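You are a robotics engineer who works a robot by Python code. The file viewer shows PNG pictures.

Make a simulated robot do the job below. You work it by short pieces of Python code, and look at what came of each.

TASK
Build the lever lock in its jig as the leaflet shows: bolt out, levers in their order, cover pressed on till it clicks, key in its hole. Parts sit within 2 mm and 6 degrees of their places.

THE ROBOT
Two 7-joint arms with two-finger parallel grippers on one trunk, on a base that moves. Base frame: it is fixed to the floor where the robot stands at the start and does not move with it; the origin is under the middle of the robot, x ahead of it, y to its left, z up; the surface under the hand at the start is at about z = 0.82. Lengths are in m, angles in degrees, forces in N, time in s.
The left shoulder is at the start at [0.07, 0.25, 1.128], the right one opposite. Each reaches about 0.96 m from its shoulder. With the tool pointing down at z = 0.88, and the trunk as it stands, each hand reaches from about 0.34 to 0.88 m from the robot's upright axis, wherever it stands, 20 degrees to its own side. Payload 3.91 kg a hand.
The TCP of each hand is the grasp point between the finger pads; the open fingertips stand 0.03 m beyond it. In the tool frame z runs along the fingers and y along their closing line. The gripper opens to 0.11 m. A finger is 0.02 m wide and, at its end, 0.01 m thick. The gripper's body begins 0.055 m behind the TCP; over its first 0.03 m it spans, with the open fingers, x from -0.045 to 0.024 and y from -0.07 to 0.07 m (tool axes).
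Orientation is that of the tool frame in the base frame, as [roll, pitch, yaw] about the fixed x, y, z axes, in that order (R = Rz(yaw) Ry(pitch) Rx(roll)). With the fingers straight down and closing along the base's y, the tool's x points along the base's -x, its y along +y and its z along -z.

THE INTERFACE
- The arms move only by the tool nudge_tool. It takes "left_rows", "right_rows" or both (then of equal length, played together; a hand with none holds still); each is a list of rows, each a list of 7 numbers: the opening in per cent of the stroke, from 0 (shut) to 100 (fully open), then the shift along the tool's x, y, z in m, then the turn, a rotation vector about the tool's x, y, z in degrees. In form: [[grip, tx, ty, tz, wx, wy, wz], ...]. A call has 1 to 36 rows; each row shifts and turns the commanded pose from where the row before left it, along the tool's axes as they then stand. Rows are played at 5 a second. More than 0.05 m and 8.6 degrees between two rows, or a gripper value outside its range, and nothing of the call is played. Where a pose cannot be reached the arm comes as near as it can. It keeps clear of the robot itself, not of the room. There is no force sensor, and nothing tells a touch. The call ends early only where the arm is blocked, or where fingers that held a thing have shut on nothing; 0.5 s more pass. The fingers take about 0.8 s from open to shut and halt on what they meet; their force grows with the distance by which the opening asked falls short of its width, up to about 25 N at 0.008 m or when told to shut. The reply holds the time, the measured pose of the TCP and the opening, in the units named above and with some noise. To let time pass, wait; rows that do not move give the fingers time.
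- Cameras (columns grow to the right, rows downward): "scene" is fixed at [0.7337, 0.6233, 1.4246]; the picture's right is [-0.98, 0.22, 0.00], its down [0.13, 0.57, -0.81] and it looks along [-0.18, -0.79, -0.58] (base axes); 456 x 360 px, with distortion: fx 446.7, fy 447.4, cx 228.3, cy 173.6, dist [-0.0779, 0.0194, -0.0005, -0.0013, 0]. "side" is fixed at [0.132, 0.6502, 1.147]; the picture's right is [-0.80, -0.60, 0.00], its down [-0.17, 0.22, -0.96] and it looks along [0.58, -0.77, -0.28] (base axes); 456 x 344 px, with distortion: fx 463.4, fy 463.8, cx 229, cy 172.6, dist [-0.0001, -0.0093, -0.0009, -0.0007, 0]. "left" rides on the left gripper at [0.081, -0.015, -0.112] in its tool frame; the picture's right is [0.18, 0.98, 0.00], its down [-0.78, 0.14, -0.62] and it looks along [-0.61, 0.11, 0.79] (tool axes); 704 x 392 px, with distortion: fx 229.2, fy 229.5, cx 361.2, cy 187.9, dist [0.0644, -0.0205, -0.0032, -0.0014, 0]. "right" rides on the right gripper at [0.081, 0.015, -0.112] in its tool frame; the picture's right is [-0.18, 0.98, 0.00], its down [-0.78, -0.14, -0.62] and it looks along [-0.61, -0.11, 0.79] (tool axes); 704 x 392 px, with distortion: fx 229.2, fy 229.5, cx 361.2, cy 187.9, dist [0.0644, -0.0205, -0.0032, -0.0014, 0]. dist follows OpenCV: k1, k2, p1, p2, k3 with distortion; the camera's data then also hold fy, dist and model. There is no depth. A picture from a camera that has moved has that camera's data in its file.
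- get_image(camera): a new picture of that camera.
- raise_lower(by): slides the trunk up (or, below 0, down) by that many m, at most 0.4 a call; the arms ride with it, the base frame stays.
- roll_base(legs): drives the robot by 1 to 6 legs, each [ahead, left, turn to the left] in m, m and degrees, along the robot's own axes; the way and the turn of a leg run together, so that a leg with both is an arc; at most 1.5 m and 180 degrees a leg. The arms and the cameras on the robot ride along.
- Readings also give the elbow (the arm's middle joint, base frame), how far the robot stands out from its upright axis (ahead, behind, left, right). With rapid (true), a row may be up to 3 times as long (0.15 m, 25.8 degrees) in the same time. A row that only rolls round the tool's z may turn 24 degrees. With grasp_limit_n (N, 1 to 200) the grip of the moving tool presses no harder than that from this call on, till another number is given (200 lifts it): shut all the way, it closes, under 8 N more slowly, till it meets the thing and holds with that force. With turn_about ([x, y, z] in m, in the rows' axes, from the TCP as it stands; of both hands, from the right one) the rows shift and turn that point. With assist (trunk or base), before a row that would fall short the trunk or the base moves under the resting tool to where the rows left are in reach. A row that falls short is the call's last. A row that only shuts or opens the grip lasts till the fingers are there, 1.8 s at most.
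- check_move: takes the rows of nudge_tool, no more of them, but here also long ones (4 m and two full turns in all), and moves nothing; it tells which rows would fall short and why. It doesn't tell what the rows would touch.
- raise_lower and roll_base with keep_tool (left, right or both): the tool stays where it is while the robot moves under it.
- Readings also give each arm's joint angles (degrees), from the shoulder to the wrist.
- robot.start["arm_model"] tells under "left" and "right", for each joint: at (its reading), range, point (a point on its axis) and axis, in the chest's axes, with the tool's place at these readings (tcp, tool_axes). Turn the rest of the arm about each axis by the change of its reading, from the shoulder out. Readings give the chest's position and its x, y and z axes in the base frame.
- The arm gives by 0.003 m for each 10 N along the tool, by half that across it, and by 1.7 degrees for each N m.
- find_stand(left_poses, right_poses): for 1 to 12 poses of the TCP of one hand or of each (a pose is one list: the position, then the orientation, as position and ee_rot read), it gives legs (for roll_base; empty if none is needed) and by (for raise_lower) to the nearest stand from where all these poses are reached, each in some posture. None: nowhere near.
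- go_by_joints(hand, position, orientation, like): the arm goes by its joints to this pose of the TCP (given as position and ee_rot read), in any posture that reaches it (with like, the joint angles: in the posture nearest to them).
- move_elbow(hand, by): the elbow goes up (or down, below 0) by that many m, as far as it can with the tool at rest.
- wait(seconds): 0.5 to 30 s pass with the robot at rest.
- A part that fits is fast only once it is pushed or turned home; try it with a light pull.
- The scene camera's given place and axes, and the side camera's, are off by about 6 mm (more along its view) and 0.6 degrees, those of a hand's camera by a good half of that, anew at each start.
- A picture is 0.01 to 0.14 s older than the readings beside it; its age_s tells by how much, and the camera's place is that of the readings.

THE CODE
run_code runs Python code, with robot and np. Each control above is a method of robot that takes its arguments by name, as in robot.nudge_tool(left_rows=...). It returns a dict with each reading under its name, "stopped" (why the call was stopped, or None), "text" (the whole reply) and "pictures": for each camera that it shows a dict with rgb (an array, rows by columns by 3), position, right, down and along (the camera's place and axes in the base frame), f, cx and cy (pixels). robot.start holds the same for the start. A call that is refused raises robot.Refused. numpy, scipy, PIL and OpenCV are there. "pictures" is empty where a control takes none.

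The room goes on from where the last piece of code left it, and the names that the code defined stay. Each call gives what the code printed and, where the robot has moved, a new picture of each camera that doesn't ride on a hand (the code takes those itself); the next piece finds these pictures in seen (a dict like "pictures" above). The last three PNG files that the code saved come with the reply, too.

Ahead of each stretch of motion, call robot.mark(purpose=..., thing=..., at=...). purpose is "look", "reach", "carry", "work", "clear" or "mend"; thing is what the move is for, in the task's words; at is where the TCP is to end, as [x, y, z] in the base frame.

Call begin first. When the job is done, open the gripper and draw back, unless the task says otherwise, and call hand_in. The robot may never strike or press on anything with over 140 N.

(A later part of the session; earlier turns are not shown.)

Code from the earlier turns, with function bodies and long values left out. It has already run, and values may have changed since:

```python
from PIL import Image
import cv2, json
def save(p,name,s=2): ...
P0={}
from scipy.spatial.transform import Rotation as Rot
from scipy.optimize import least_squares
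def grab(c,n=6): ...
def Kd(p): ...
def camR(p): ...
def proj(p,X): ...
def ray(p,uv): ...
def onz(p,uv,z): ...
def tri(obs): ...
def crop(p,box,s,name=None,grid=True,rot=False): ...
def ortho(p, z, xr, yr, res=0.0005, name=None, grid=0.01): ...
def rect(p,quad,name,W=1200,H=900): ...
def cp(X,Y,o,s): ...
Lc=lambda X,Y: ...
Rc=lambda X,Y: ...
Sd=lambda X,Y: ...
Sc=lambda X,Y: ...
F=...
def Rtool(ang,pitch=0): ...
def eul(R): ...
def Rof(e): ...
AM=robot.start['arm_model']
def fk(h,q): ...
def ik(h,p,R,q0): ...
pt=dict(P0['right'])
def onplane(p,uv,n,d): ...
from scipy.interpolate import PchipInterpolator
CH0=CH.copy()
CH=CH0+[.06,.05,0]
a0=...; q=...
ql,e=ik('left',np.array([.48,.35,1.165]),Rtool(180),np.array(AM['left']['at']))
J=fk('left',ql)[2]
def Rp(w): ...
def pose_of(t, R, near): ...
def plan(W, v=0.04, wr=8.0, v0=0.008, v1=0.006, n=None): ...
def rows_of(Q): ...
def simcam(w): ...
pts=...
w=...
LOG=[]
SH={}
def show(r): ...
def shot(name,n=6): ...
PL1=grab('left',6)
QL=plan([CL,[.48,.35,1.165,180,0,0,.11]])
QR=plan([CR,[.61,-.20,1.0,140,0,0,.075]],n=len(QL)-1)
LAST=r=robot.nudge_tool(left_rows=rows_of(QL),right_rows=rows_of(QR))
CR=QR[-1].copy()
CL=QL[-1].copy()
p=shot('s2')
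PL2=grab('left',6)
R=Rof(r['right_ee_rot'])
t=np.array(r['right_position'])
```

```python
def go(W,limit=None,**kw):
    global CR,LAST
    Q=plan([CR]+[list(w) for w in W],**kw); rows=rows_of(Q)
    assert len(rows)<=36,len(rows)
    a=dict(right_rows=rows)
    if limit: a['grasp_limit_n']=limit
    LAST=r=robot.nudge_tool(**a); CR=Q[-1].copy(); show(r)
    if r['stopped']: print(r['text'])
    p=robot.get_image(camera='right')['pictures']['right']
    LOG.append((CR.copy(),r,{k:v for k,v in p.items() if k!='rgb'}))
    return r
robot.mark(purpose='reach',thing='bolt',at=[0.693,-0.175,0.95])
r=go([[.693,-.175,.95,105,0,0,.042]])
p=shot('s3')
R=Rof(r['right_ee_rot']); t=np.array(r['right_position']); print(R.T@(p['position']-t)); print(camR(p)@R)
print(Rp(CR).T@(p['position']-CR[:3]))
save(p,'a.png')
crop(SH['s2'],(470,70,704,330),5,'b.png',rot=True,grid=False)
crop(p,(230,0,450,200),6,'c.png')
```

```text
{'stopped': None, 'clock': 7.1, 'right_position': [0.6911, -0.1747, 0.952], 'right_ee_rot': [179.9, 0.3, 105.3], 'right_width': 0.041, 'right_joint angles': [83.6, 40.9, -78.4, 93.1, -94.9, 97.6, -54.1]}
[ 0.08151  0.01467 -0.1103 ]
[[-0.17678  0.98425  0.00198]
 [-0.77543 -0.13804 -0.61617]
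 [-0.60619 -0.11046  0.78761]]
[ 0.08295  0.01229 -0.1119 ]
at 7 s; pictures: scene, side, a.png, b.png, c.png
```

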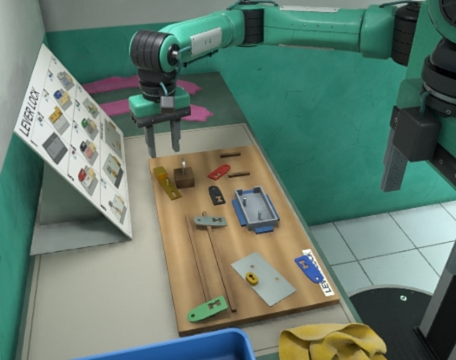

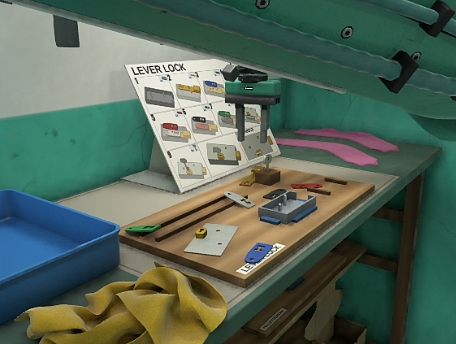

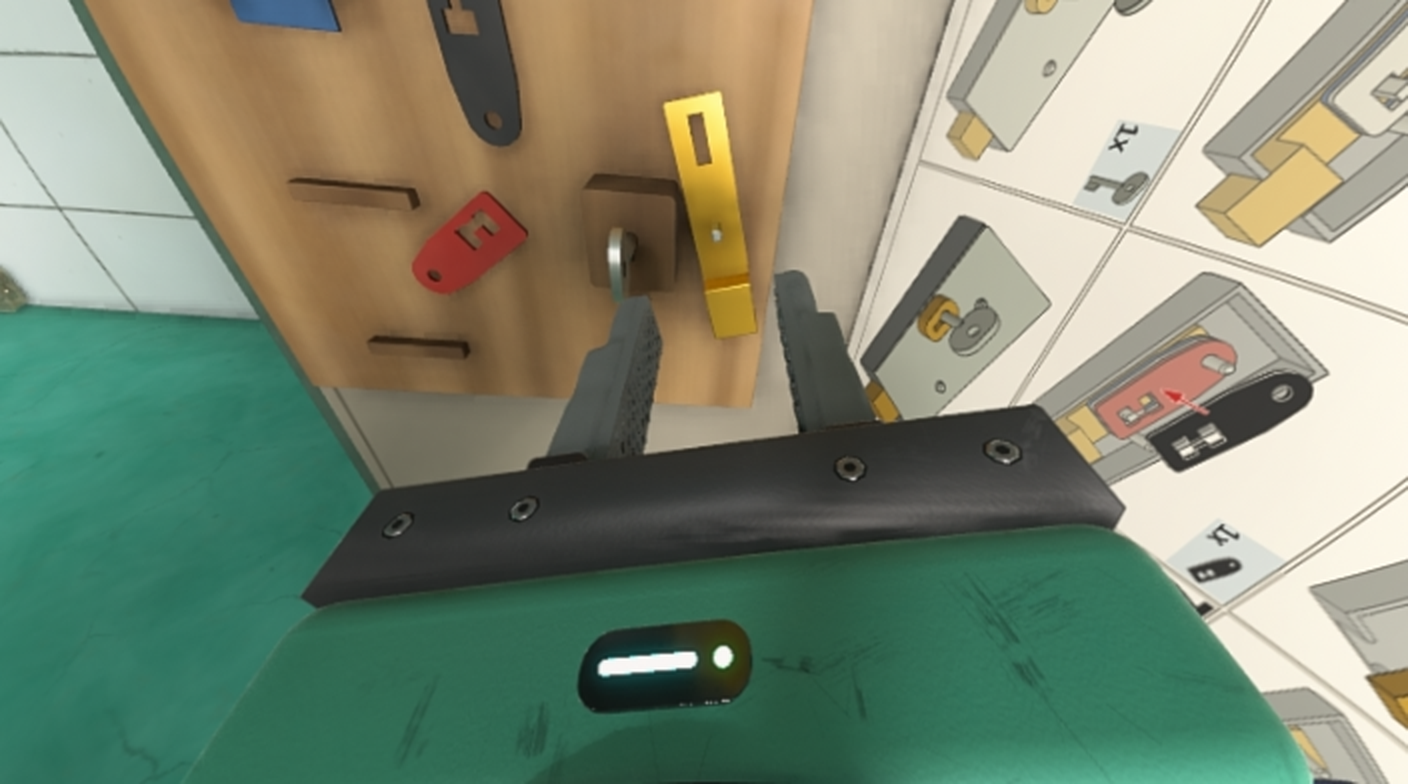

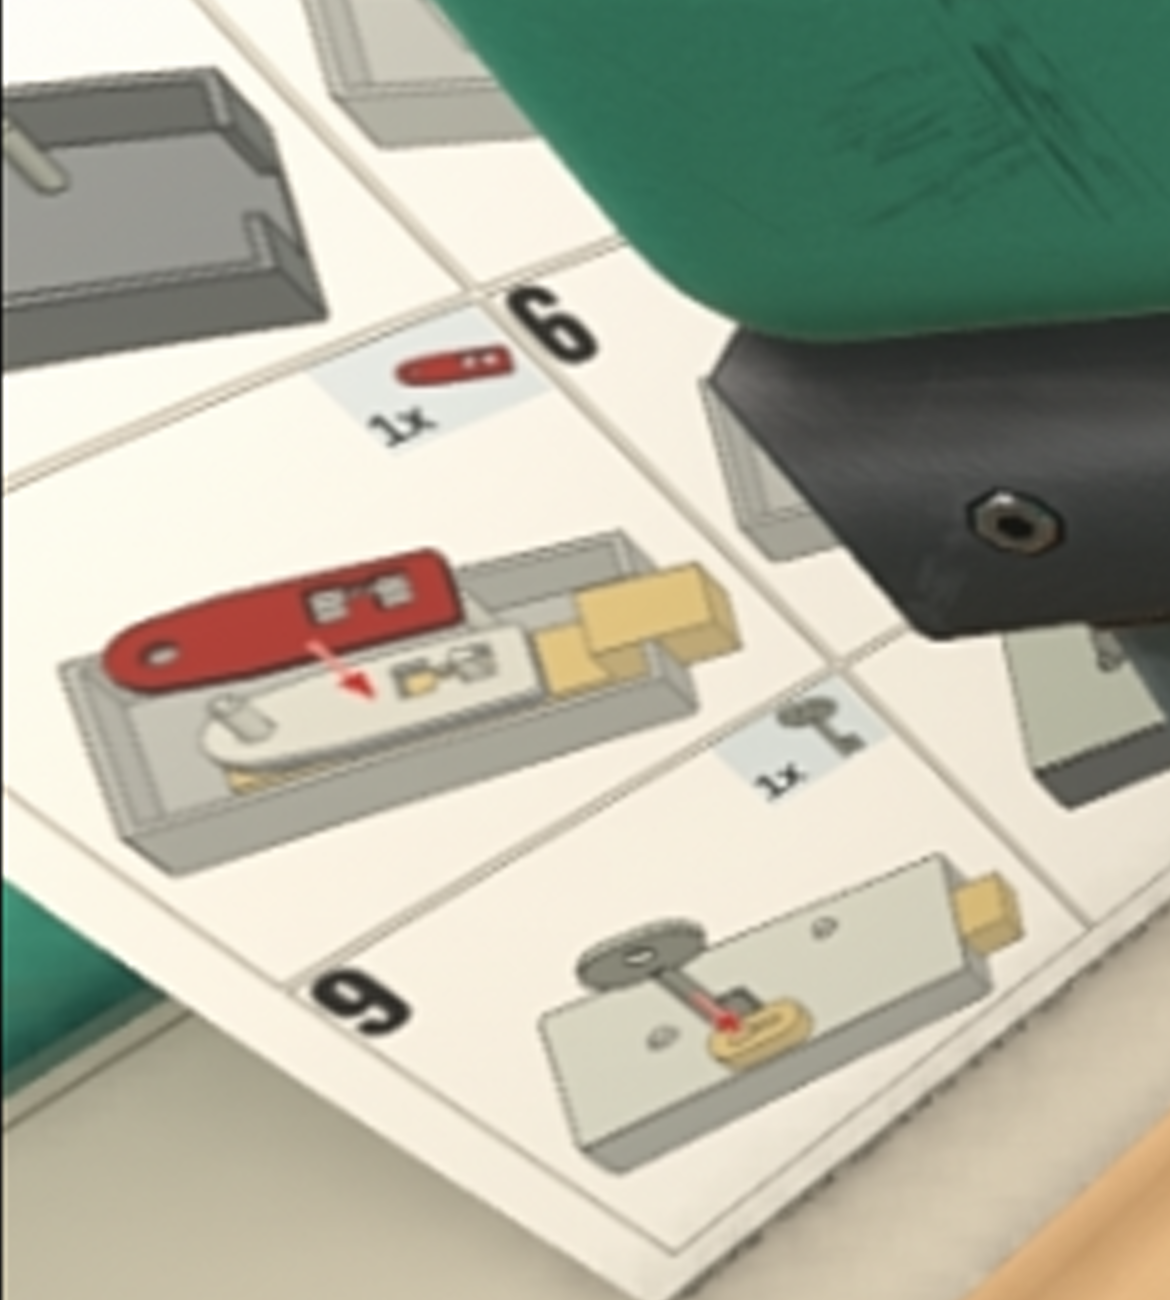

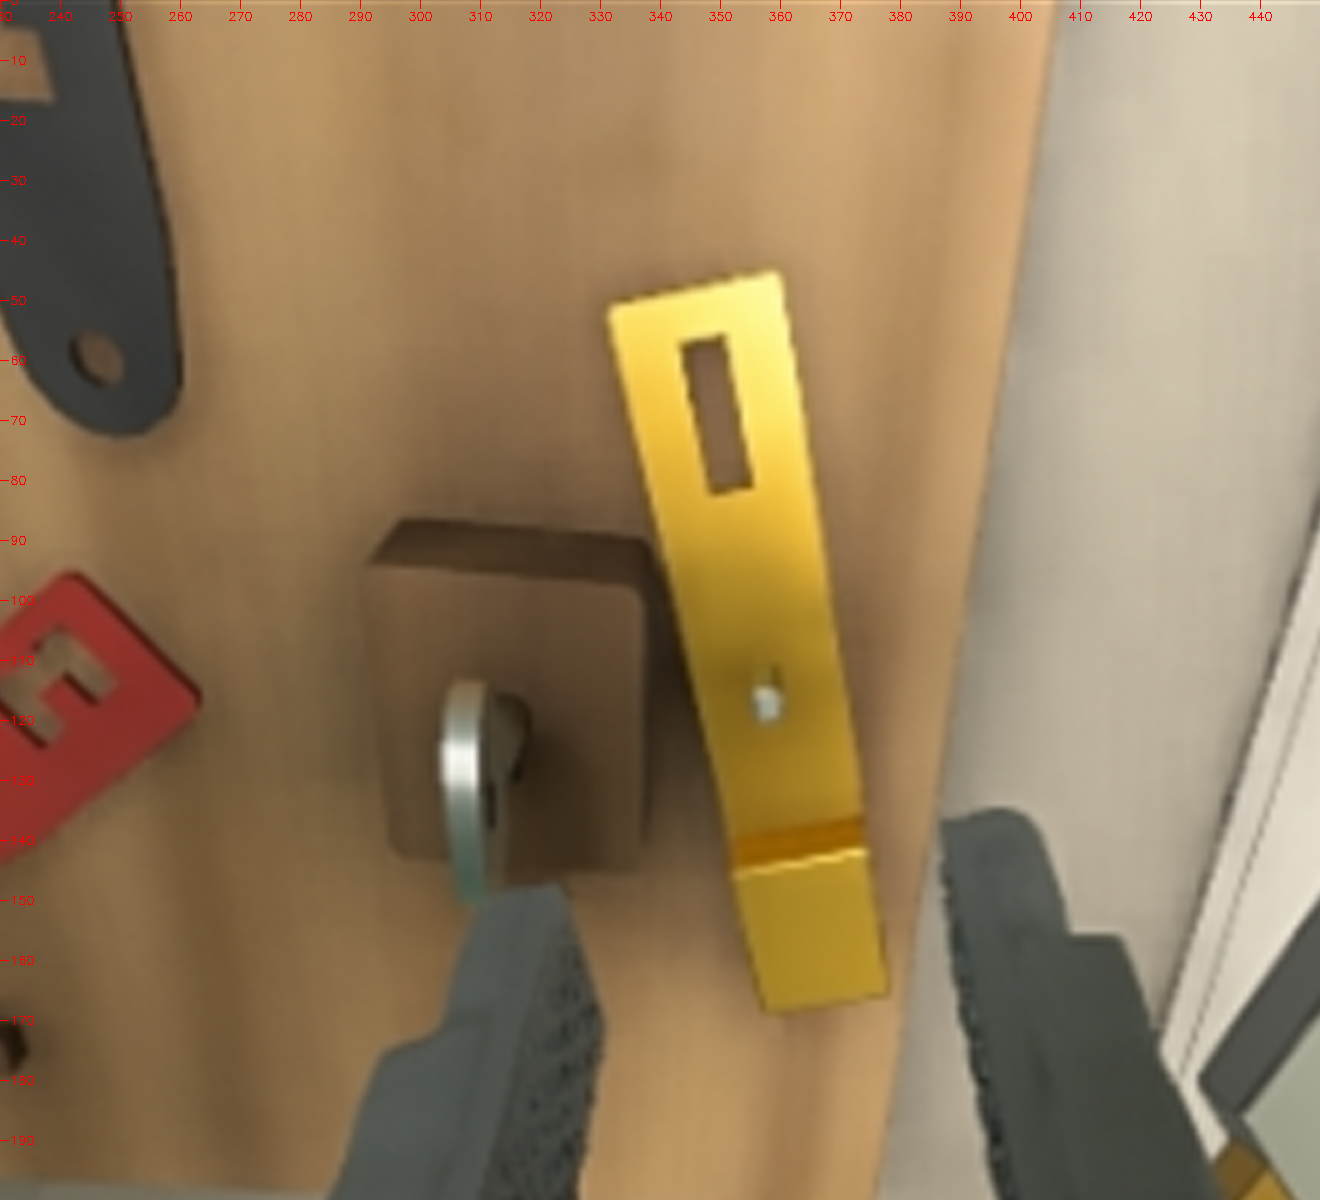

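```python
SH['s0']=P0['right']
print(tri([(SH['s0'],Rc(385,735)),(SH['s2'],(384.3,36.5)),(SH['s3'],(246.2,59.7))]))
print(tri([(SH['s0'],Rc(106,627)),(SH['s2'],(304.5,68.7)),(SH['s3'],(216.7,137.2))]))
ortho(SH['s3'],0.834,(0.49,0.73),(-0.28,-0.07),0.0002,'a.png',0.01)
ortho(SH['s2'],0.834,(0.49,0.73),(-0.28,-0.07),0.0002,'b.png',0.01)
ortho(SH['s0'],0.851,(0.47,0.68),(-0.16,0.05),0.0002,'c.png',0.01)
```

```text
(array([ 0.59125, -0.14228,  0.83569]), [3.2, 0.4, 2.8])
(array([ 0.54562, -0.21751,  0.83726]), [3.3, 0.5, 2.8])
at 7 s; pictures: a.png, b.png, c.png
```

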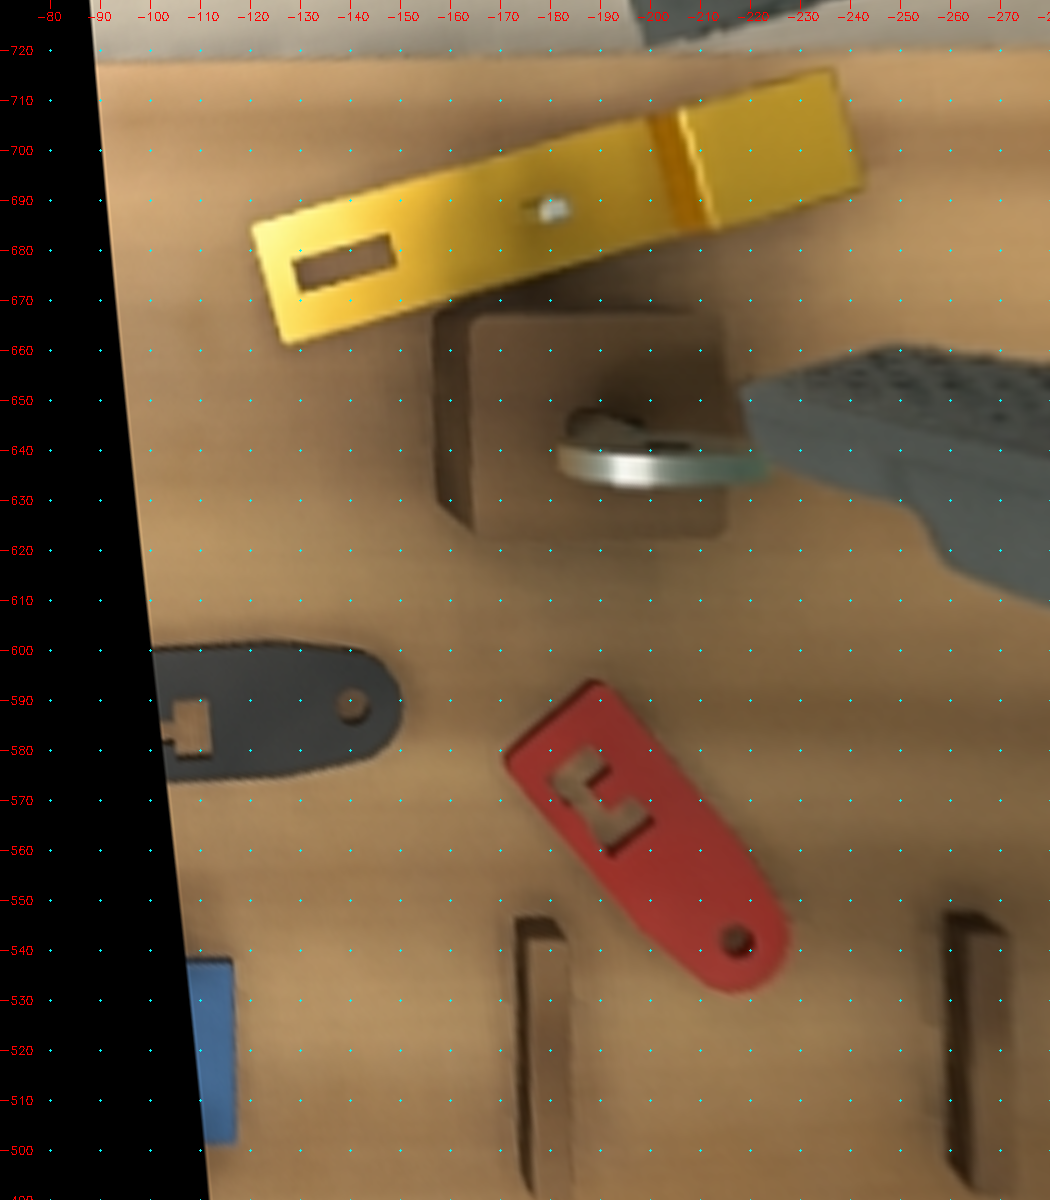

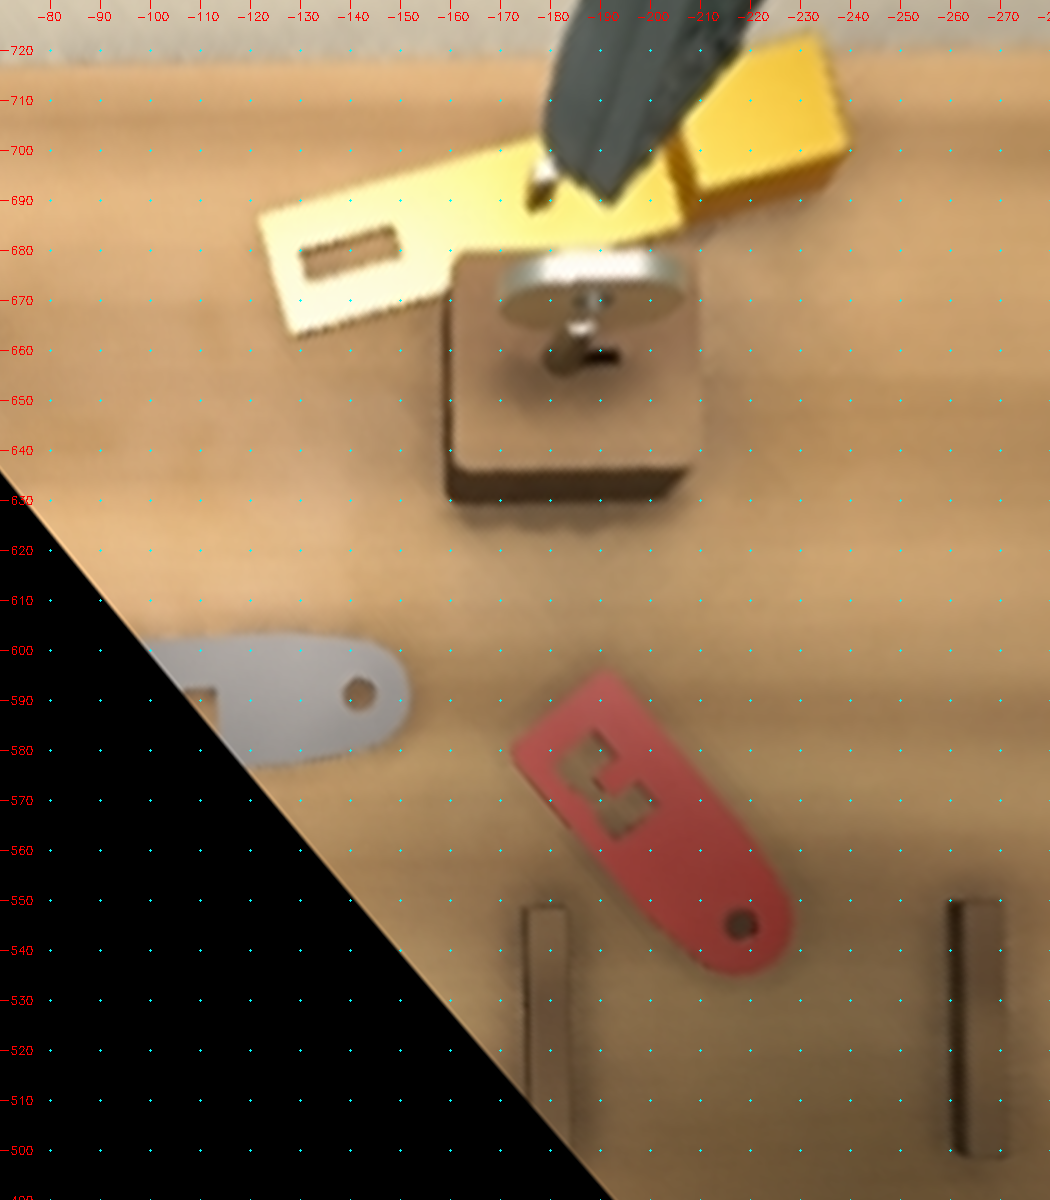

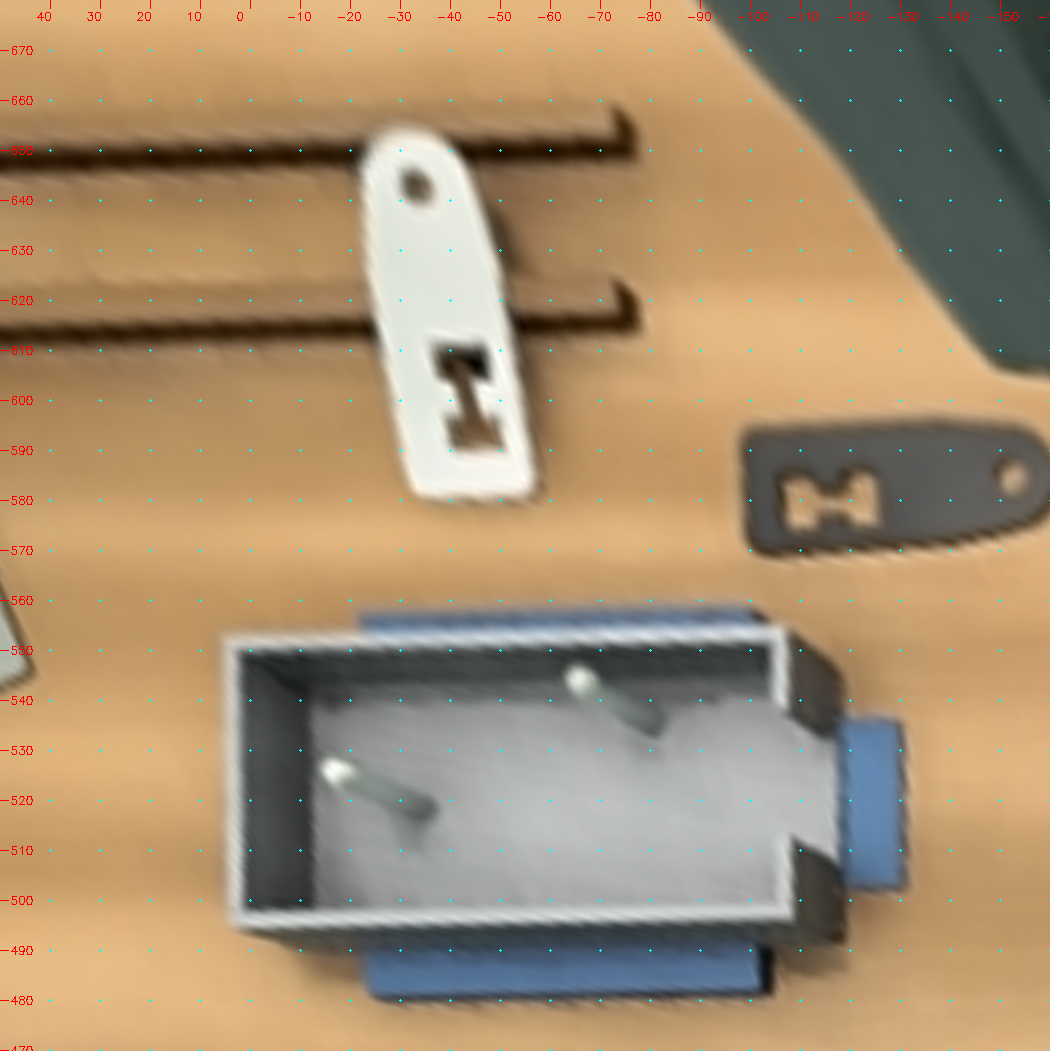

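```python
from scipy.ndimage import map_coordinates, gaussian_filter1d
import time
def orth(M): U,_,V=np.linalg.svd(M); return U@V
HE_t=np.array([0.0812,0.0147,-0.1116]); HE_R=orth(np.array([[-0.1768,0.9842,0],[-0.7754,-0.1393,-0.616],[-0.6062,-0.1089,0.7878]]))
def toolpose(p):
    R=camR(p).T@HE_R; return np.array(p['position'])-R@HE_t,R
PAR={}; SIG={}; PRI={}
def setp(pre,sig=None,**kw):
    for k,v in kw.items():
        PAR[pre+'.'+k]=float(v); PRI[pre+'.'+k]=float(v); SIG[pre+'.'+k]=sig or 5.
def six(pre,st,sr):
    setp(pre,st,x=0,y=0,z=0); setp(pre,sr,a=0,b=0,c=0)
def d6(P,pre): return np.array([P[pre+'.x'],P[pre+'.y'],P[pre+'.z']])/1000,Rot.from_rotvec(np.radians([P[pre+'.a'],P[pre+'.b'],P[pre+'.c']])).as_matrix()
VW={}
def addview(name,p,kind):
    VW[name]=dict(p=p,kind=kind,R=camR(p),tool=toolpose(p) if kind=='he' else None)
    six('v_'+name,*( (0.15,0.02) if kind in('he','le') else (0.01,0.001)))
def toolof(P,name):
    t,R=VW[name]['tool']; dt,dR=d6(P,'v_'+name); return t+dt,dR@R
def cam(P,name):
    v=VW[name]; p=dict(v['p']); dt,dR=d6(P,v['kind'])
    if v['kind']=='he':
        t,R=toolof(P,name); p['position']=t+R@(HE_t+dt); M=dR@HE_R@R.T
    else:
        et,eR=d6(P,'v_'+name); p['position']=np.array(v['p']['position'])+v['R'].T@dt+et; M=eR@dR@v['R']
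    p['right'],p['down'],p['along']=M; return p
six('he',4,.5); six('le',4,.5); six('scene',8,.8); six('side',8,.8)
for k in('s0','s1','s2','s3'): addview(k,SH[k],'he')
addview('l0',P0['left'],'le'); addview('l1',PL1,'le'); addview('l2',PL2,'le'); addview('scene0',P0['scene'],'scene'); addview('side0',P0['side'],'side')
def keys(*pre): return [k for k in PAR if any(k==q or k.startswith(q+'.') for q in pre)]
# point-based start
OB={k:dict(zip(['l0','s0','side0','scene0'],v)) for k,v in F.items()}
OB['blk'].update(s2=(384.3,36.5),s3=(246.2,59.7),s1=(455.7,102.2),l2=(65,80.3)); OB['red'].update(s2=(304.5,68.7),s3=(216.7,137.2),s1=(403.2,80.3))
OB['wht'].update(s1=(533.8,123.7),l2=(143.7,123.7))
OB['bt1']=dict(s3=(331.2,51),s2=(441.5,76),l0=Lc(696,828),scene0=Sc(309,397),side0=Sd(237,361))
OB['bt2']=dict(s3=(359.8,45),s2=(458.5,85.7),l0=Lc(729,911),scene0=Sc(246,415),side0=Sd(150,353))
OB['bc']=dict(s3=(375.8,203.5),s2=(375,192.7),s1=(367.3,183.7),s0=(395,203),scene0=Sc(107,169),l0=Lc(97,908))
OB['bn']=dict(s2=(185.5,69),s1=(328.7,8),s0=(376,55.7),scene0=Sc(750,87),side0=Sd(1232,352))
OB['lf']=dict(s2=(572.5,68.7),l0=(291,170),side0=(180,193.3),l2=(172,174))
PT={k:tri([(cam(PAR,v),u) for v,u in o.items()])[0] for k,o in OB.items()}
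ks=keys('he','le','scene','side')
def f(x):
    P=dict(PAR); P.update(zip(ks,x)); X=x[len(ks):].reshape(-1,3)/1000; C={v:cam(P,v) for v in VW}
    return np.concatenate([proj(C[v],X[i])-u for i,o in enumerate(OB.values()) for v,u in o.items()]+[[0.4*P[k]/SIG[k] for k in ks]])
s=least_squares(f,np.r_[[PAR[k] for k in ks],np.array(list(PT.values())).ravel()*1000],loss='soft_l1',f_scale=.5)
PAR.update(zip(ks,s.x)); print({k:round(PAR[k],2) for k in ks}); print(np.abs(s.fun).max(),s.fun.std())
for k,X in zip(OB,s.x[len(ks):].reshape(-1,3)): print(k,X.round(1))
ortho(cam(PAR,'l0'),0.8365,(0.44,0.74),(-0.30,0.22),0.0004,'a.png',0.02)
```

```text
{'he.x': np.float64(-1.69), 'he.y': np.float64(1.73), 'he.z': np.float64(-0.49), 'he.a': np.float64(0.54), 'he.b': np.float64(-0.35), 'he.c': np.float64(-0.08), 'le.x': np.float64(-0.88), 'le.y': np.float64(0.81), 'le.z': np.float64(-1.43), 'le.a': np.float64(-0.36), 'le.b': np.float64(-0.01), 'le.c': np.float64(0.25), 'scene.x': np.float64(4.5), 'scene.y': np.float64(-1.78), 'scene.z': np.float64(5.78), 'scene.a': np.float64(-0.38), 'scene.b': np.float64(0.33), 'scene.c': np.float64(-0.3), 'side.x': np.float64(1.62), 'side.y': np.float64(2.99), 'side.z': np.float64(7.13), 'side.a': np.float64(-0.19), 'side.b': np.float64(0.01), 'side.c': np.float64(-0.87)}
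2.2021251761837846 0.35829443892984925
A [ 500.  -107.5  857. ]
B [497.7   4.2 857.3]
C [555.4   5.5 857.7]
D [ 557.  -105.8  858.2]
piv [526.9 -21.  861.8]
p2 [544.6 -68.6 861.5]
blk [ 595.6 -142.3  841.5]
red [ 550.3 -217.   841.9]
wht [645.5 -30.  855.4]
bt1 [ 665.8 -128.3  842.7]
bt2 [ 688.6 -122.2  842.6]
bc [ 724.8 -296.6  838.7]
bn [ 457.9 -300.1  837.2]
lf [776.4 -34.2 829.9]
at 7 s; pictures: a.png
```

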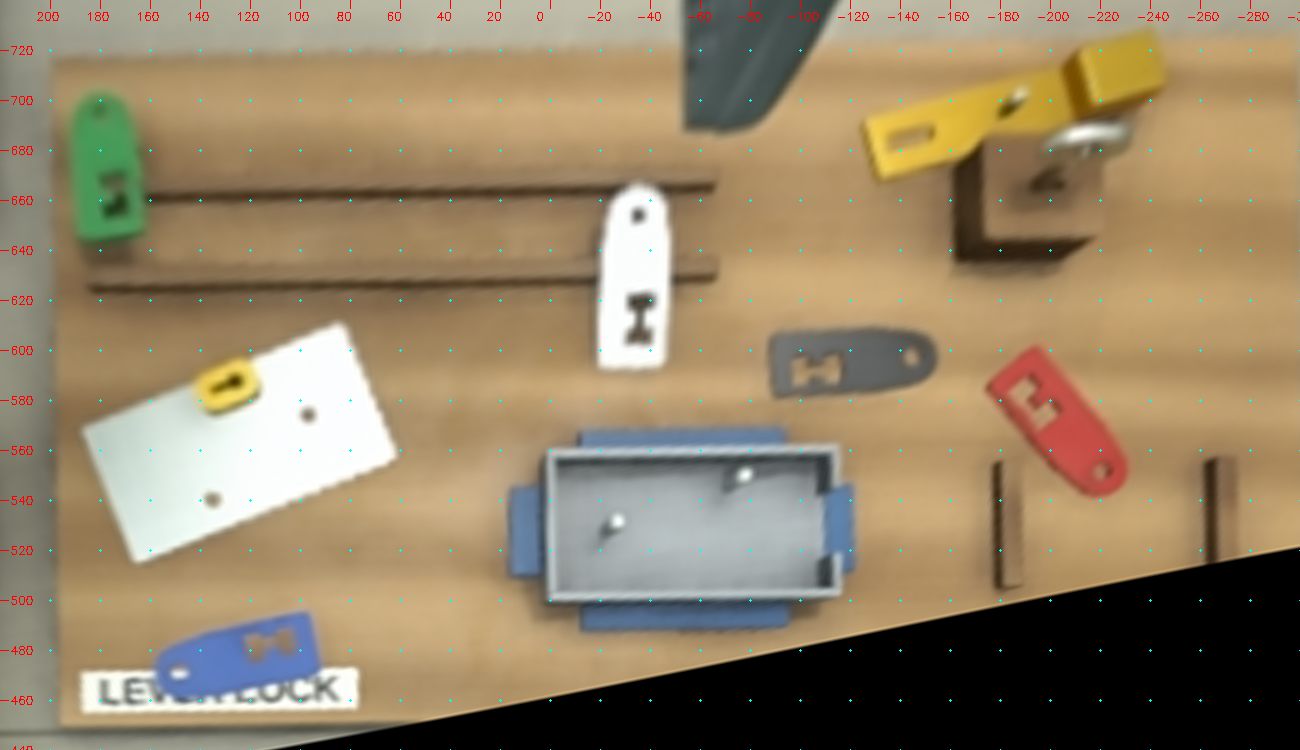

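```python
def rectp(x0,x1,y0,y1): return np.array([[x0,y0],[x1,y0],[x1,y1],[x0,y1]],float)
def circ(x,y,r,n=16): a=np.arange(n)*2*np.pi/n; return np.c_[x+r*np.cos(a),y+r*np.sin(a)]
def Rypr(y,p=0,r=0):
    y,p,r=np.radians([y,-p,r]); cy,sy,cp_,sp,cr,sr=np.cos(y),np.sin(y),np.cos(p),np.sin(p),np.cos(r),np.sin(r)
    return np.array([[cy*cp_,cy*sp*sr-sy*cr,cy*sp*cr+sy*sr],[sy*cp_,sy*sp*sr+cy*cr,sy*sp*cr-cy*sr],[-sp,cp_*sr,cp_*cr]])
class G:
    def __init__(s,P,pre): s.P=P; s.pre=pre
    def __getattr__(s,k): return s.P[s.pre+'.'+k]
# a shape gives prisms (loops,z0,z1,mode); mode: 'full','top', None(occluder only) or number (thin plate, height share of seen sides)
def sh_lever(P,n):
    g=G(P,'L'); a=np.radians(np.linspace(-80,80,9))
    o=np.r_[np.c_[g.r*np.cos(a)+g.e,g.r*np.sin(a)],[[-g.k,g.w],[-g.l+2,g.w],[-g.l,g.w-2],[-g.l,-g.w+2],[-g.l+2,-g.w],[-g.k,-g.w]]]
    c=P['gate.'+n]
    H=np.array([[-g.g0,-g.ga],[-g.g1,-g.ga],[-g.g1,-c-g.gw],[-g.g2,-c-g.gw],[-g.g2,-g.ga],[-g.g3,-g.ga],[-g.g3,-g.gb],[-g.g2,-g.gb],[-g.g2,-c+g.gw],[-g.g1,-c+g.gw],[-g.g1,-g.gb],[-g.g0,-g.gb]])
    return [([o,circ(0,0,g.h,12)[::-1],H],0,g.t,0.85 if n=='white' else 0.15)]
def sh_bolt(P):
    g=G(P,'B') # origin: tail end of slot, +x to the tail
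    return [([rectp(-g.h0,g.e,-g.w,g.w),rectp(-g.sl,0,-g.sw,g.sw)[::-1]],0,g.t,0.9),([rectp(-g.h1,-g.h0,-g.w,g.w)],0,g.hh,'top'),([rectp(-g.sx-2,-g.sx+2,-g.sy-2,-g.sy+2)],g.t,g.sh,None)]
def sh_case(P):
    g=G(P,'C') # origin pivot, +x away from notch
    o=np.array([[-g.l,-g.w],[g.e,-g.w],[g.e,g.w],[-g.l,g.w],[-g.l,g.n],[-g.l+g.t,g.n],[-g.l+g.t,g.w-g.t],[g.e-g.t,g.w-g.t],[g.e-g.t,-g.w+g.t],[-g.l+g.t,-g.w+g.t],[-g.l+g.t,-g.n],[-g.l,-g.n]])
    m=(g.e-g.l)/2
    return [([o],g.f,g.h,'top'),([rectp(-g.l,g.e,-g.w,g.w)],0,g.f,None),([circ(g.px,g.py,g.pr,12)],g.f,g.ph,None),([circ(-g.qx,-g.qy,g.pr,12)],g.f,g.ph,None),
      ([rectp(m-g.jl,m+g.jl,g.w+.3,g.w+g.jw)],0,g.jh,'jig'),([rectp(m-g.jl,m+g.jl,-g.w-g.jw,-g.w-.3)],0,g.jh,'jig'),([rectp(g.e+.3,g.e+g.jw,-g.js,g.js)],0,g.jh,'jig'),([rectp(-g.l-g.jw,-g.l-.3,-g.js,g.js)],0,g.jk,'jig')]
def sh_board(P):
    g=G(P,'D'); 
    return [([rectp(g.x0,g.x1,g.y0,g.y1)],-12,0,'top'),([rectp(g.kx0,g.kx1,g.ky0,g.ky1)],0,g.kh,'side'),
      ([rectp(g.r1,g.r1+g.rw,g.ry0,g.ry1)],0,g.rh,'side'),([rectp(g.r2,g.r2+g.rw,g.ry0,g.ry1)],0,g.rh,'side'),
      ([rectp(g.sx0,g.sx1,g.s1,g.s1+g.rw)],0,g.rh,'side'),([rectp(g.sx0,g.sx1,g.s2,g.s2+g.rw)],0,g.rh,'side')]
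def sh_fing(P,w):
    g=G(P,'F'); h=w/2+g.dw  # frame: x=tool x, y=-tool y, z up, origin at the tips
    return [([rectp(-g.x,g.x,h,h+g.t)],0,25,'fing'),([rectp(-g.x,g.x,-h-g.t,-h)],0,25,'fing'),([rectp(-g.x,g.x,h,h+15)],25,90,None),([rectp(-g.x,g.x,-h-15,-h)],25,90,None),([rectp(-45,24,-75,75)],83,130,None)]
setp('z',10,b=838.8)
setp('L',1,r=10,e=0,k=18,w=13,l=56,h=3.4,g0=28,g1=35,g2=41,g3=48,ga=9,gb=-2,gw=2); setp('L',.2,t=2.2)
setp('gate',2,red=6.5,black=3.5,white=3,blue=3,green=5)
setp('B',2,h0=74,h1=99,e=6,w=12,sl=20,sw=3.4,hh=14,sx=45,sy=0,sh=14); setp('B',.3,t=3)
setp('C',2,l=86,e=26,w=29,t=3,n=12.5,h=19,jl=39,jw=12,js=17.5,jh=5,jk=2.5,px=0,py=0,qx=48,qy=17,pr=3,ph=23); setp('C',.3,f=3)
setp('D',4,x0=-73,x1=193,y0=-278,y1=216,kx0=107,kx1=145,ky0=-183,ky1=-140,kh=24,r1=99,r2=134,rw=6,rh=8,ry0=-44,ry1=204,sx0=-24,sx1=25,s1=-161,s2=-244)
setp('case',5,x=526.9,y=-21.3,yaw=91); setp('bolt0',5,x=678.7,y=-131,yaw=105)
setp('red0',5,x=550.3,y=-217,yaw=221); setp('black0',5,x=595.6,y=-142.3,yaw=-88); setp('blue0',5,x=471.5,y=147.5,yaw=102)
def flat(n):
    return lambda P,v:(np.array([P[n+'.x'],P[n+'.y'],P['z.b']]),Rypr(P[n+'.yaw']))
def free(n):
    return lambda P,v:(np.array([P[n+'.x'],P[n+'.y'],P[n+'.z']]),Rypr(P[n+'.yaw'],P[n+'.pitch'],P[n+'.roll']))
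FL=np.diag([1,-1,-1.])
def tipframe(P,v):
    t,R=toolof(P,v); return (t+R@[0,0,.03])*1000,R@FL
def held(n):
    def f(P,v):
        t,R=tipframe(P,v); a,B=free(n)(P,v); return t+R@a,R@B
    return f
OBJ={'board':(lambda P,v:sh_board(P),lambda P,v:(np.array([527,-21,P['z.b']]),Rypr(P['case.yaw']-90))),
 'case':(lambda P,v:sh_case(P),flat('case')),'bolt0':(lambda P,v:sh_bolt(P),flat('bolt0')),
 'fing':(lambda P,v:sh_fing(P,VW[v]['w']),tipframe)}
def lev(n): return lambda P,v:sh_lever(P,n)
for n in('red','black','blue'): OBJ[n+'0']=(lev(n),flat(n+'0'))
setp('white0',5,x=646,y=-30,z=853,yaw=-1,pitch=16,roll=0); setp('green0',5,x=693,y=179,z=841,yaw=7,pitch=-13,roll=0)
for n in('white','green'): OBJ[n+'0']=(lev(n),free(n+'0'))
for k,w in dict(s0=109.9,s1=109.9,s2=73.8,s3=41).items(): VW[k]['w']=w
for v in VW: VW[v]['objs']=[o for o in OBJ if o!='fing' or VW[v]['kind']=='he']
def verts(P,o,v):
    pr=OBJ[o][0](P,v); t,R=OBJ[o][1](P,v); V=[]
    for loops,z0,z1,m in pr:
        q=np.concatenate(loops); n=len(q); A=np.empty((2*n,3)); A[:n,:2]=q;A[n:,:2]=q;A[:n,2]=z0;A[n:,2]=z1; V.append(A)
    return np.concatenate(V)@R.T+t,pr,t,R
def inpoly(q,poly):
    x,y=q[:,0:1],q[:,1:2]; a=poly; b=np.roll(poly,-1,0)
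    c=((a[:,1]>y)!=(b[:,1]>y))&(x<(b[:,0]-a[:,0])*(y-a[:,1])/(b[:,1]-a[:,1]+1e-12)+a[:,0]); return c.sum(1)%2==1
def hidden(X,c,geo,skip=None):
    h=np.zeros(len(X),bool)
    for o,(V,pr,t,R) in geo.items():
        if o==skip: continue
        x=(X-t)@R; d=(c-t)@R-x; d/=np.linalg.norm(d,axis=1,keepdims=True)
        for loops,z0,z1,m in pr:
            lo=loops[0].min(0);hi=loops[0].max(0)
            for z in np.linspace(z0+.1,z1-.05,max(2,int((z1-z0)/1.5)+1)):
                s=(z-x[:,2])/d[:,2]; q=x[:,:2]+d[:,:2]*s[:,None]
                i=np.where((s>.4)&~h&(q>lo).all(1)&(q<hi).all(1))[0]
                if len(i):
                    k=inpoly(q[i],loops[0])
                    for l in loops[1:]: k&=~inpoly(q[i],l)
                    h[i[k]]=True
    return h
def samples(P,v,step=1.5,objs=None):
    C=cam(P,v); c=C['position']*1000; geo={o:verts(P,o,v) for o in VW[v]['objs']}; out={}; Hh,Ww=C['rgb'].shape[:2]
    for o,(V,pr,t,R) in geo.items():
        if objs and o not in objs: continue
        S=[];base=0; cl=(c-t)@R
        for loops,z0,z1,m in pr:
            n=sum(map(len,loops)); off=0
            for l in loops:
                for i in range(len(l)):
                    if m is None: continue
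                    j=(i+1)%len(l); e=l[j]-l[i]; L=np.linalg.norm(e)
                    if L<.5: continue
                    nr=np.array([e[1],-e[0]])/L; vis=nr@(cl[:2]-l[i])>0; I,J=base+off+i,base+off+j
                    mmpx=np.linalg.norm((V[I]+V[J])/2-c)/C['f']; k=min(40,max(1,int(L/mmpx/step))); mg=min(.5,1.2*mmpx/L) if L>4 else .5/k
                    fr=np.linspace(mg,1-mg,k) if k>1 else [.5]
                    if m=='top': zs=[1]
                    elif m=='full': zs=[0,1] if vis else [1]
                    elif m=='side': zs=[0,1] if vis and (nr@(cl[:2]-l[i]))/cl[2]*(z1-z0)/mmpx>2.5 else []
                    elif m=='jig': zs=([0] if vis else [1]) if nr@((l[i]+l[j])/2-[-30,0])>0 else []
                    elif m=='fing':
                        outer=abs(nr[1])>.9 and nr[1]*l[i][1]>0
                        zs=[0] if vis and not outer else []
                        if abs(nr[0])>.9: fr=np.linspace(.1,.6,4) if abs(l[i][1])<abs(l[j][1]) else np.linspace(.4,.9,4)
                        e2=l[(j+1)%len(l)]-l[j]; vis2=np.array([e2[1],-e2[0]])@(cl[:2]-l[j])>0
                        if vis!=vis2 and abs(l[j][1])<np.abs(l[:,1]).mean():
                            for zf in np.linspace(.15,.95,10): S.append((I,J,n,1,zf,1))
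                    else: zs=[m] if vis else [1]
                    for zf in zs:
                        for f_ in fr: S.append((I,J,n,f_,zf,0))
                off+=len(l)
            base+=2*n
        if not S: continue
        S=np.array(S); X=spos(V,S); I,J,n=S[:,:3].T.astype(int); T=np.where(S[:,5:6]>0,V[J+n]-V[J],V[J]-V[I]); T/=np.linalg.norm(T,axis=1,keepdims=True)
        cc=(X-c)@camR(C).T; ok=(cc[:,2]>10)&(np.hypot(cc[:,0],cc[:,1])<1.7*cc[:,2])
        uv=proj(C,X/1000); tg=proj(C,(X+.2*T)/1000)-uv; tg/=np.linalg.norm(tg,axis=1,keepdims=True)+1e-12
        ok&=(uv[:,0]>3)&(uv[:,1]>3)&(uv[:,0]<Ww-4)&(uv[:,1]<Hh-4)
        ok[ok]&=~hidden(X[ok],c,geo)
        if o!='fing' and 'fing' in geo:
            for dd in(C['right'],-C['right'],C['down']): ok[ok]&=~hidden(X[ok]+dd*np.linalg.norm(X[ok]-c,axis=1,keepdims=True)/C['f']*2,c,{'fing':geo['fing']})
        for b in VW[v].get('mask',[]): ok&=~((uv[:,0]>b[0])&(uv[:,1]>b[1])&(uv[:,0]<b[2])&(uv[:,1]<b[3]))
        if ok.any(): out[o]=(S[ok],uv[ok],tg[ok])
    return out
def spos(V,S):
    I,J,n=S[:,:3].T.astype(int); f_=S[:,3:4]; z=S[:,4:5]
    return (V[I]*(1-f_)+V[J]*f_)*(1-z)+(V[I+n]*(1-f_)+V[J+n]*f_)*z
def match(v,uv,tg,rad):
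    w=VW[v]
    if 'sp' not in w:
        from scipy.ndimage import spline_filter
        w['sp']=[spline_filter(w['p']['rgb'][...,k].astype(float),3) for k in range(3)]
    nr=np.c_[-tg[:,1],tg[:,0]]; d=np.arange(-rad-1,rad+1.01,.125)
    pr=0
    for a in(-.5,0,.5):
        q=uv[:,None]+nr[:,None]*d[None,:,None]+a*tg[:,None]
        pr=pr+np.stack([map_coordinates(s_,[q[...,1],q[...,0]],order=3,prefilter=False,mode='nearest') for s_ in w['sp']],-1)/3
    g=np.linalg.norm(gaussian_filter1d(pr,3,axis=1,order=1),axis=2)*8
    pk=np.zeros_like(g,bool); pk[:,1:-1]=(g[:,1:-1]>=g[:,:-2])&(g[:,1:-1]>g[:,2:])
    sc=g*pk*np.exp(-.5*(d/(.7*rad))**2)*(np.abs(d)<=rad); i=sc.argmax(1); a=np.arange(len(i)); st=g[a,i]*(sc[a,i]>0)
    return uv+nr*d[i][:,None],nr,np.clip((st-6)/30,0,1)
def fit(views,ks,rads=(3,2,1.2),objs=None,verbose=True):
    for rad in rads:
        M={}
        for v in views:
            for o,(S,uv,tg) in samples(PAR,v,objs=objs).items():
                m,nr,w=match(v,uv,tg,rad); k=w>0
                if k.any(): M[v,o]=(S[k],m[k],nr[k],w[k])
        # which parameters each block uses
        class Rec(dict):
            def __getitem__(s,k): s.used.add(k); return dict.__getitem__(s,k)
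        def blk(P,v,o,C=None):
            S,m,nr,w=M[v,o]; return ((proj(C or cam(P,v),spos(verts(P,o,v)[0],S)/1000)-m)*nr).sum(1)*w
        U={}
        for b in M: Q=Rec(PAR); Q.used=set(); blk(Q,*b); U[b]=Q.used
        sl={};o_=0
        for b in M: sl[b]=slice(o_,o_+len(M[b][0])); o_=sl[b].stop
        sg=np.array([SIG[k] for k in ks]); p0=np.array([PRI[k] for k in ks])
        for it in range(5):
            Cs={v:cam(PAR,v) for v in views}
            r0=np.concatenate([blk(PAR,*b,Cs[b[0]]) for b in M])
            if it==0:
                Jm=np.zeros((len(r0),len(ks)))
                for i,k in enumerate(ks):
                    P=dict(PAR); P[k]+=.01; isc=k.split('.')[0] in('he','le','scene','side') or k.startswith('v_'); C2={}
                    for b in M:
                        if k in U[b]:
                            if isc and b[0] not in C2: C2[b[0]]=cam(P,b[0])
                            Jm[sl[b],i]=(blk(P,*b,C2[b[0]] if isc else Cs[b[0]])-r0[sl[b]])/.01
            W=1/(1+(r0/.3)**2)/.5**2; x=np.array([PAR[k] for k in ks])
            A=Jm.T@(Jm*W[:,None])+np.diag(sg**-2); dx=-np.linalg.solve(A,Jm.T@(W*r0)+(x-p0)/sg**2)
            PAR.update(zip(ks,map(float,x+dx)))
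    global SD; SD=dict(zip(ks,np.sqrt(np.diag(np.linalg.inv(A)))))
    if verbose: print('n',len(r0),'median|r|',np.median(np.abs(r0)).round(3))
def pp(*pre):
    for q in pre: print(q,' '.join('%s=%.2f'%(k.split('.')[1],PAR[k])+('(%.2f)'%SD[k] if k in SD else '') for k in keys(q)))
def overlay(v,box,s,name=None,objs=None):
    o=crop(VW[v]['p'],box,s).copy()
    for ob,(S,uv,tg) in samples(PAR,v,objs=objs).items():
        for u in uv: cv2.circle(o,(int(round((u[0]-box[0])*s)),int(round((u[1]-box[1])*s))),1,(255,0,255),-1)
    if name: Image.fromarray(o).save(name)
    return o
setp('F',.3,x=10,dw=0); setp('F',1,t=10)
t0=time.time()
fit(['s0','s1','s2','s3'],keys('he'),rads=(5,3,2),objs=['fing']); pp('he'); print(time.time()-t0)
overlay('s0',(230,100,480,220),5,'a.png',['fing']); overlay('s3',(230,100,480,220),5,'b.png',['fing'])
```

```text
n 253 median|r| 0.187
he x=-6.50(0.90) y=1.66(0.58) z=4.66(0.55) a=-0.75(0.39) b=0.07(0.21) c=-0.15(0.08)
0.21062374114990234
at 7 s; pictures: a.png, b.png
```

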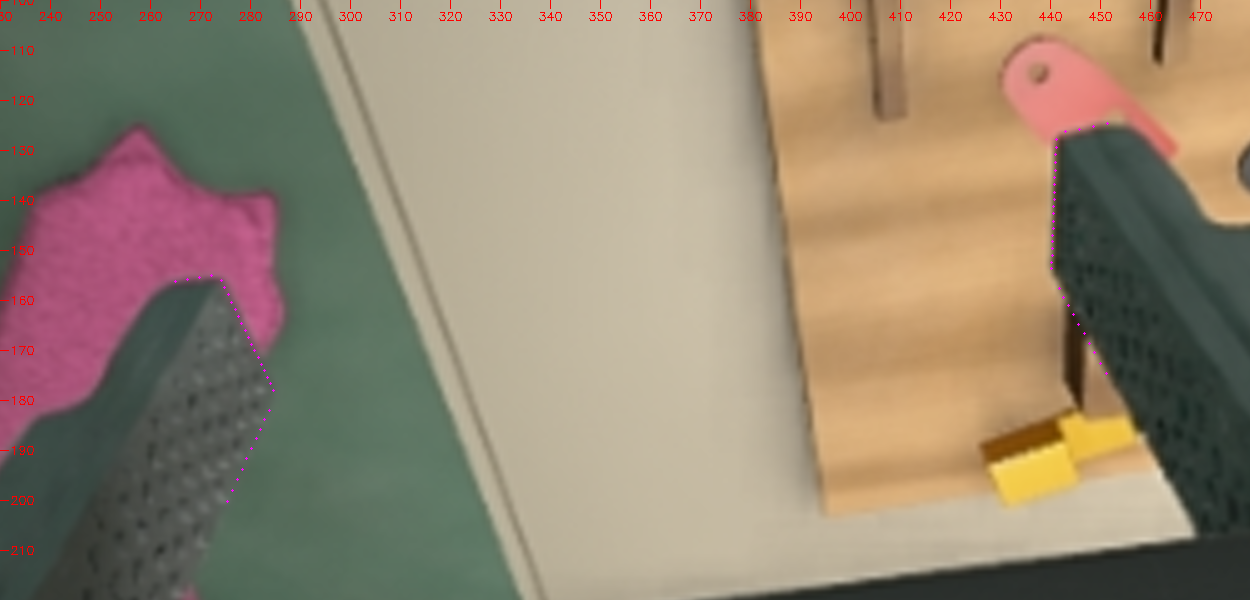

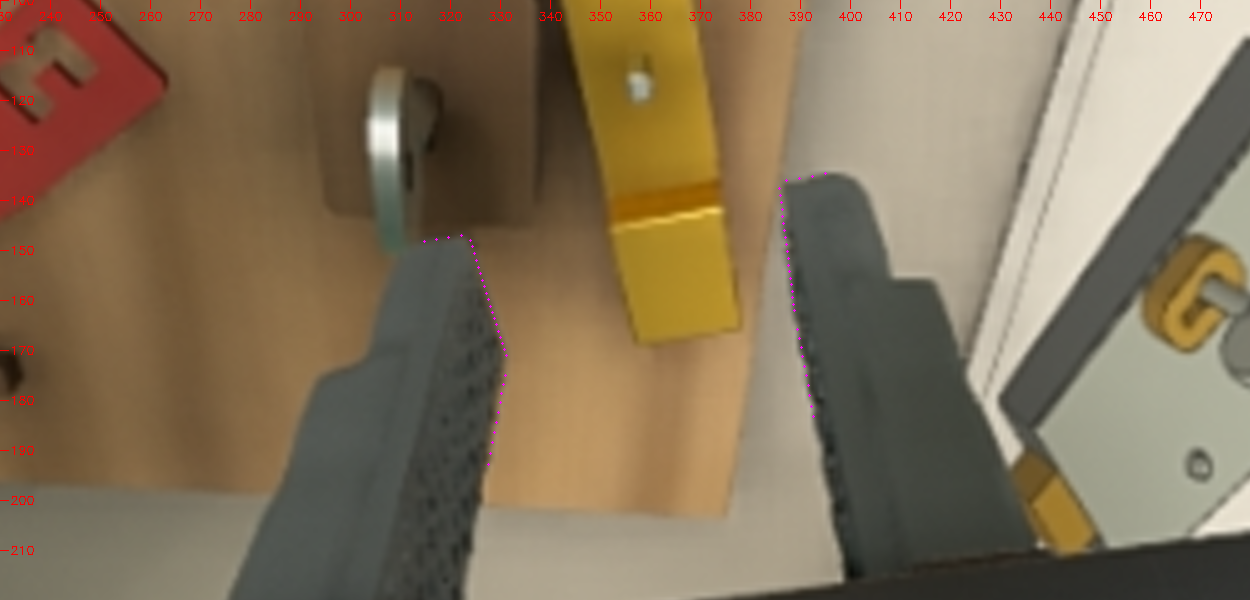

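```python
fc=np.array([[sx*10,sy*55,0] for sx in(-1,1) for sy in(-1,1)],float)
def fproj(P): t,R=tipframe(P,'s0'); return proj(cam(P,'s0'),(fc@R.T+t)/1000)
fo=fproj(PAR)
ks=keys('he','le','scene','side')
def f2(x):
    P=dict(PAR); P.update(zip(ks,x)); return np.r_[f(x),2*(fproj(P)-fo).ravel()]
s=least_squares(f2,s.x,loss='soft_l1',f_scale=.5)
PAR.update(zip(ks,map(float,s.x))); pp('he'); PX=dict(zip(OB,s.x[len(ks):].reshape(-1,3)))
print({k:v.round(1).tolist() for k,v in PX.items()})
dxy=PX['blk']-[595.6,-142.3,841.5]; print(dxy)
for o in('case','bolt0','red0','black0','blue0','white0','green0'):
    PAR[o+'.x']+=dxy[0]; PAR[o+'.y']+=dxy[1]
for k in('z.b','white0.z','green0.z'): PAR[k]+=dxy[2]
V0=list(VW)
ob=['case','bolt0','red0','black0','blue0','white0','green0','z']
t0=time.time()
fit(V0,keys(*ob,'D'),rads=(3,2))
fit(V0,keys(*ob,'D','L','B','C','gate'),rads=(2,2))
fit(V0,list(PAR),rads=(2,1.5,1.2,1))
pp('he','le','scene','side',*ob,'D','L','B','C','gate','F','v_s0','v_s1','v_s2','v_s3'); print(time.time()-t0)
overlay('s3',(120,0,420,210),4.5,'a.png'); overlay('s0',(420,10,704,180),5,'b.png'); overlay('l0',(140,0,440,170),4.5,'c.png')
```

```text
he x=-4.16(0.90) y=0.79(0.58) z=5.73(0.55) a=0.12(0.39) b=-0.35(0.21) c=-0.25(0.08)
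{'A': [500.5, -108.0, 851.2], 'B': [498.4, 3.5, 851.9], 'C': [556.0, 4.6, 852.0], 'D': [557.4, -106.6, 852.3], 'piv': [527.5, -21.8, 856.1], 'p2': [545.1, -69.4, 855.7], 'blk': [595.8, -142.9, 835.4], 'red': [550.5, -217.4, 835.6], 'wht': [645.9, -31.0, 849.4], 'bt1': [665.8, -129.2, 836.7], 'bt2': [688.7, -123.1, 836.7], 'bc': [724.4, -297.2, 832.0], 'bn': [458.1, -300.1, 830.7], 'lf': [776.7, -35.2, 823.9]}
[ 0.21086 -0.58978 -6.07666]
Traceback (most recent call last):
  File "code14", line 18, in <module>
    fit(V0,keys(*ob,'D'),rads=(3,2))
    ~~~^^^^^^^^^^^^^^^^^^^^^^^^^^^^^
  File "code13", line 173, in fit
    A=Jm.T@(Jm*W[:,None])+np.diag(sg**-2); dx=-np.linalg.solve(A,Jm.T@(W*r0)+(x-p0)/sg**2)
                                  ~~^^~~
ValueError: Integers to negative integer powers are not allowed.
at 7 s; pictures: none, as the robot has not moved
```

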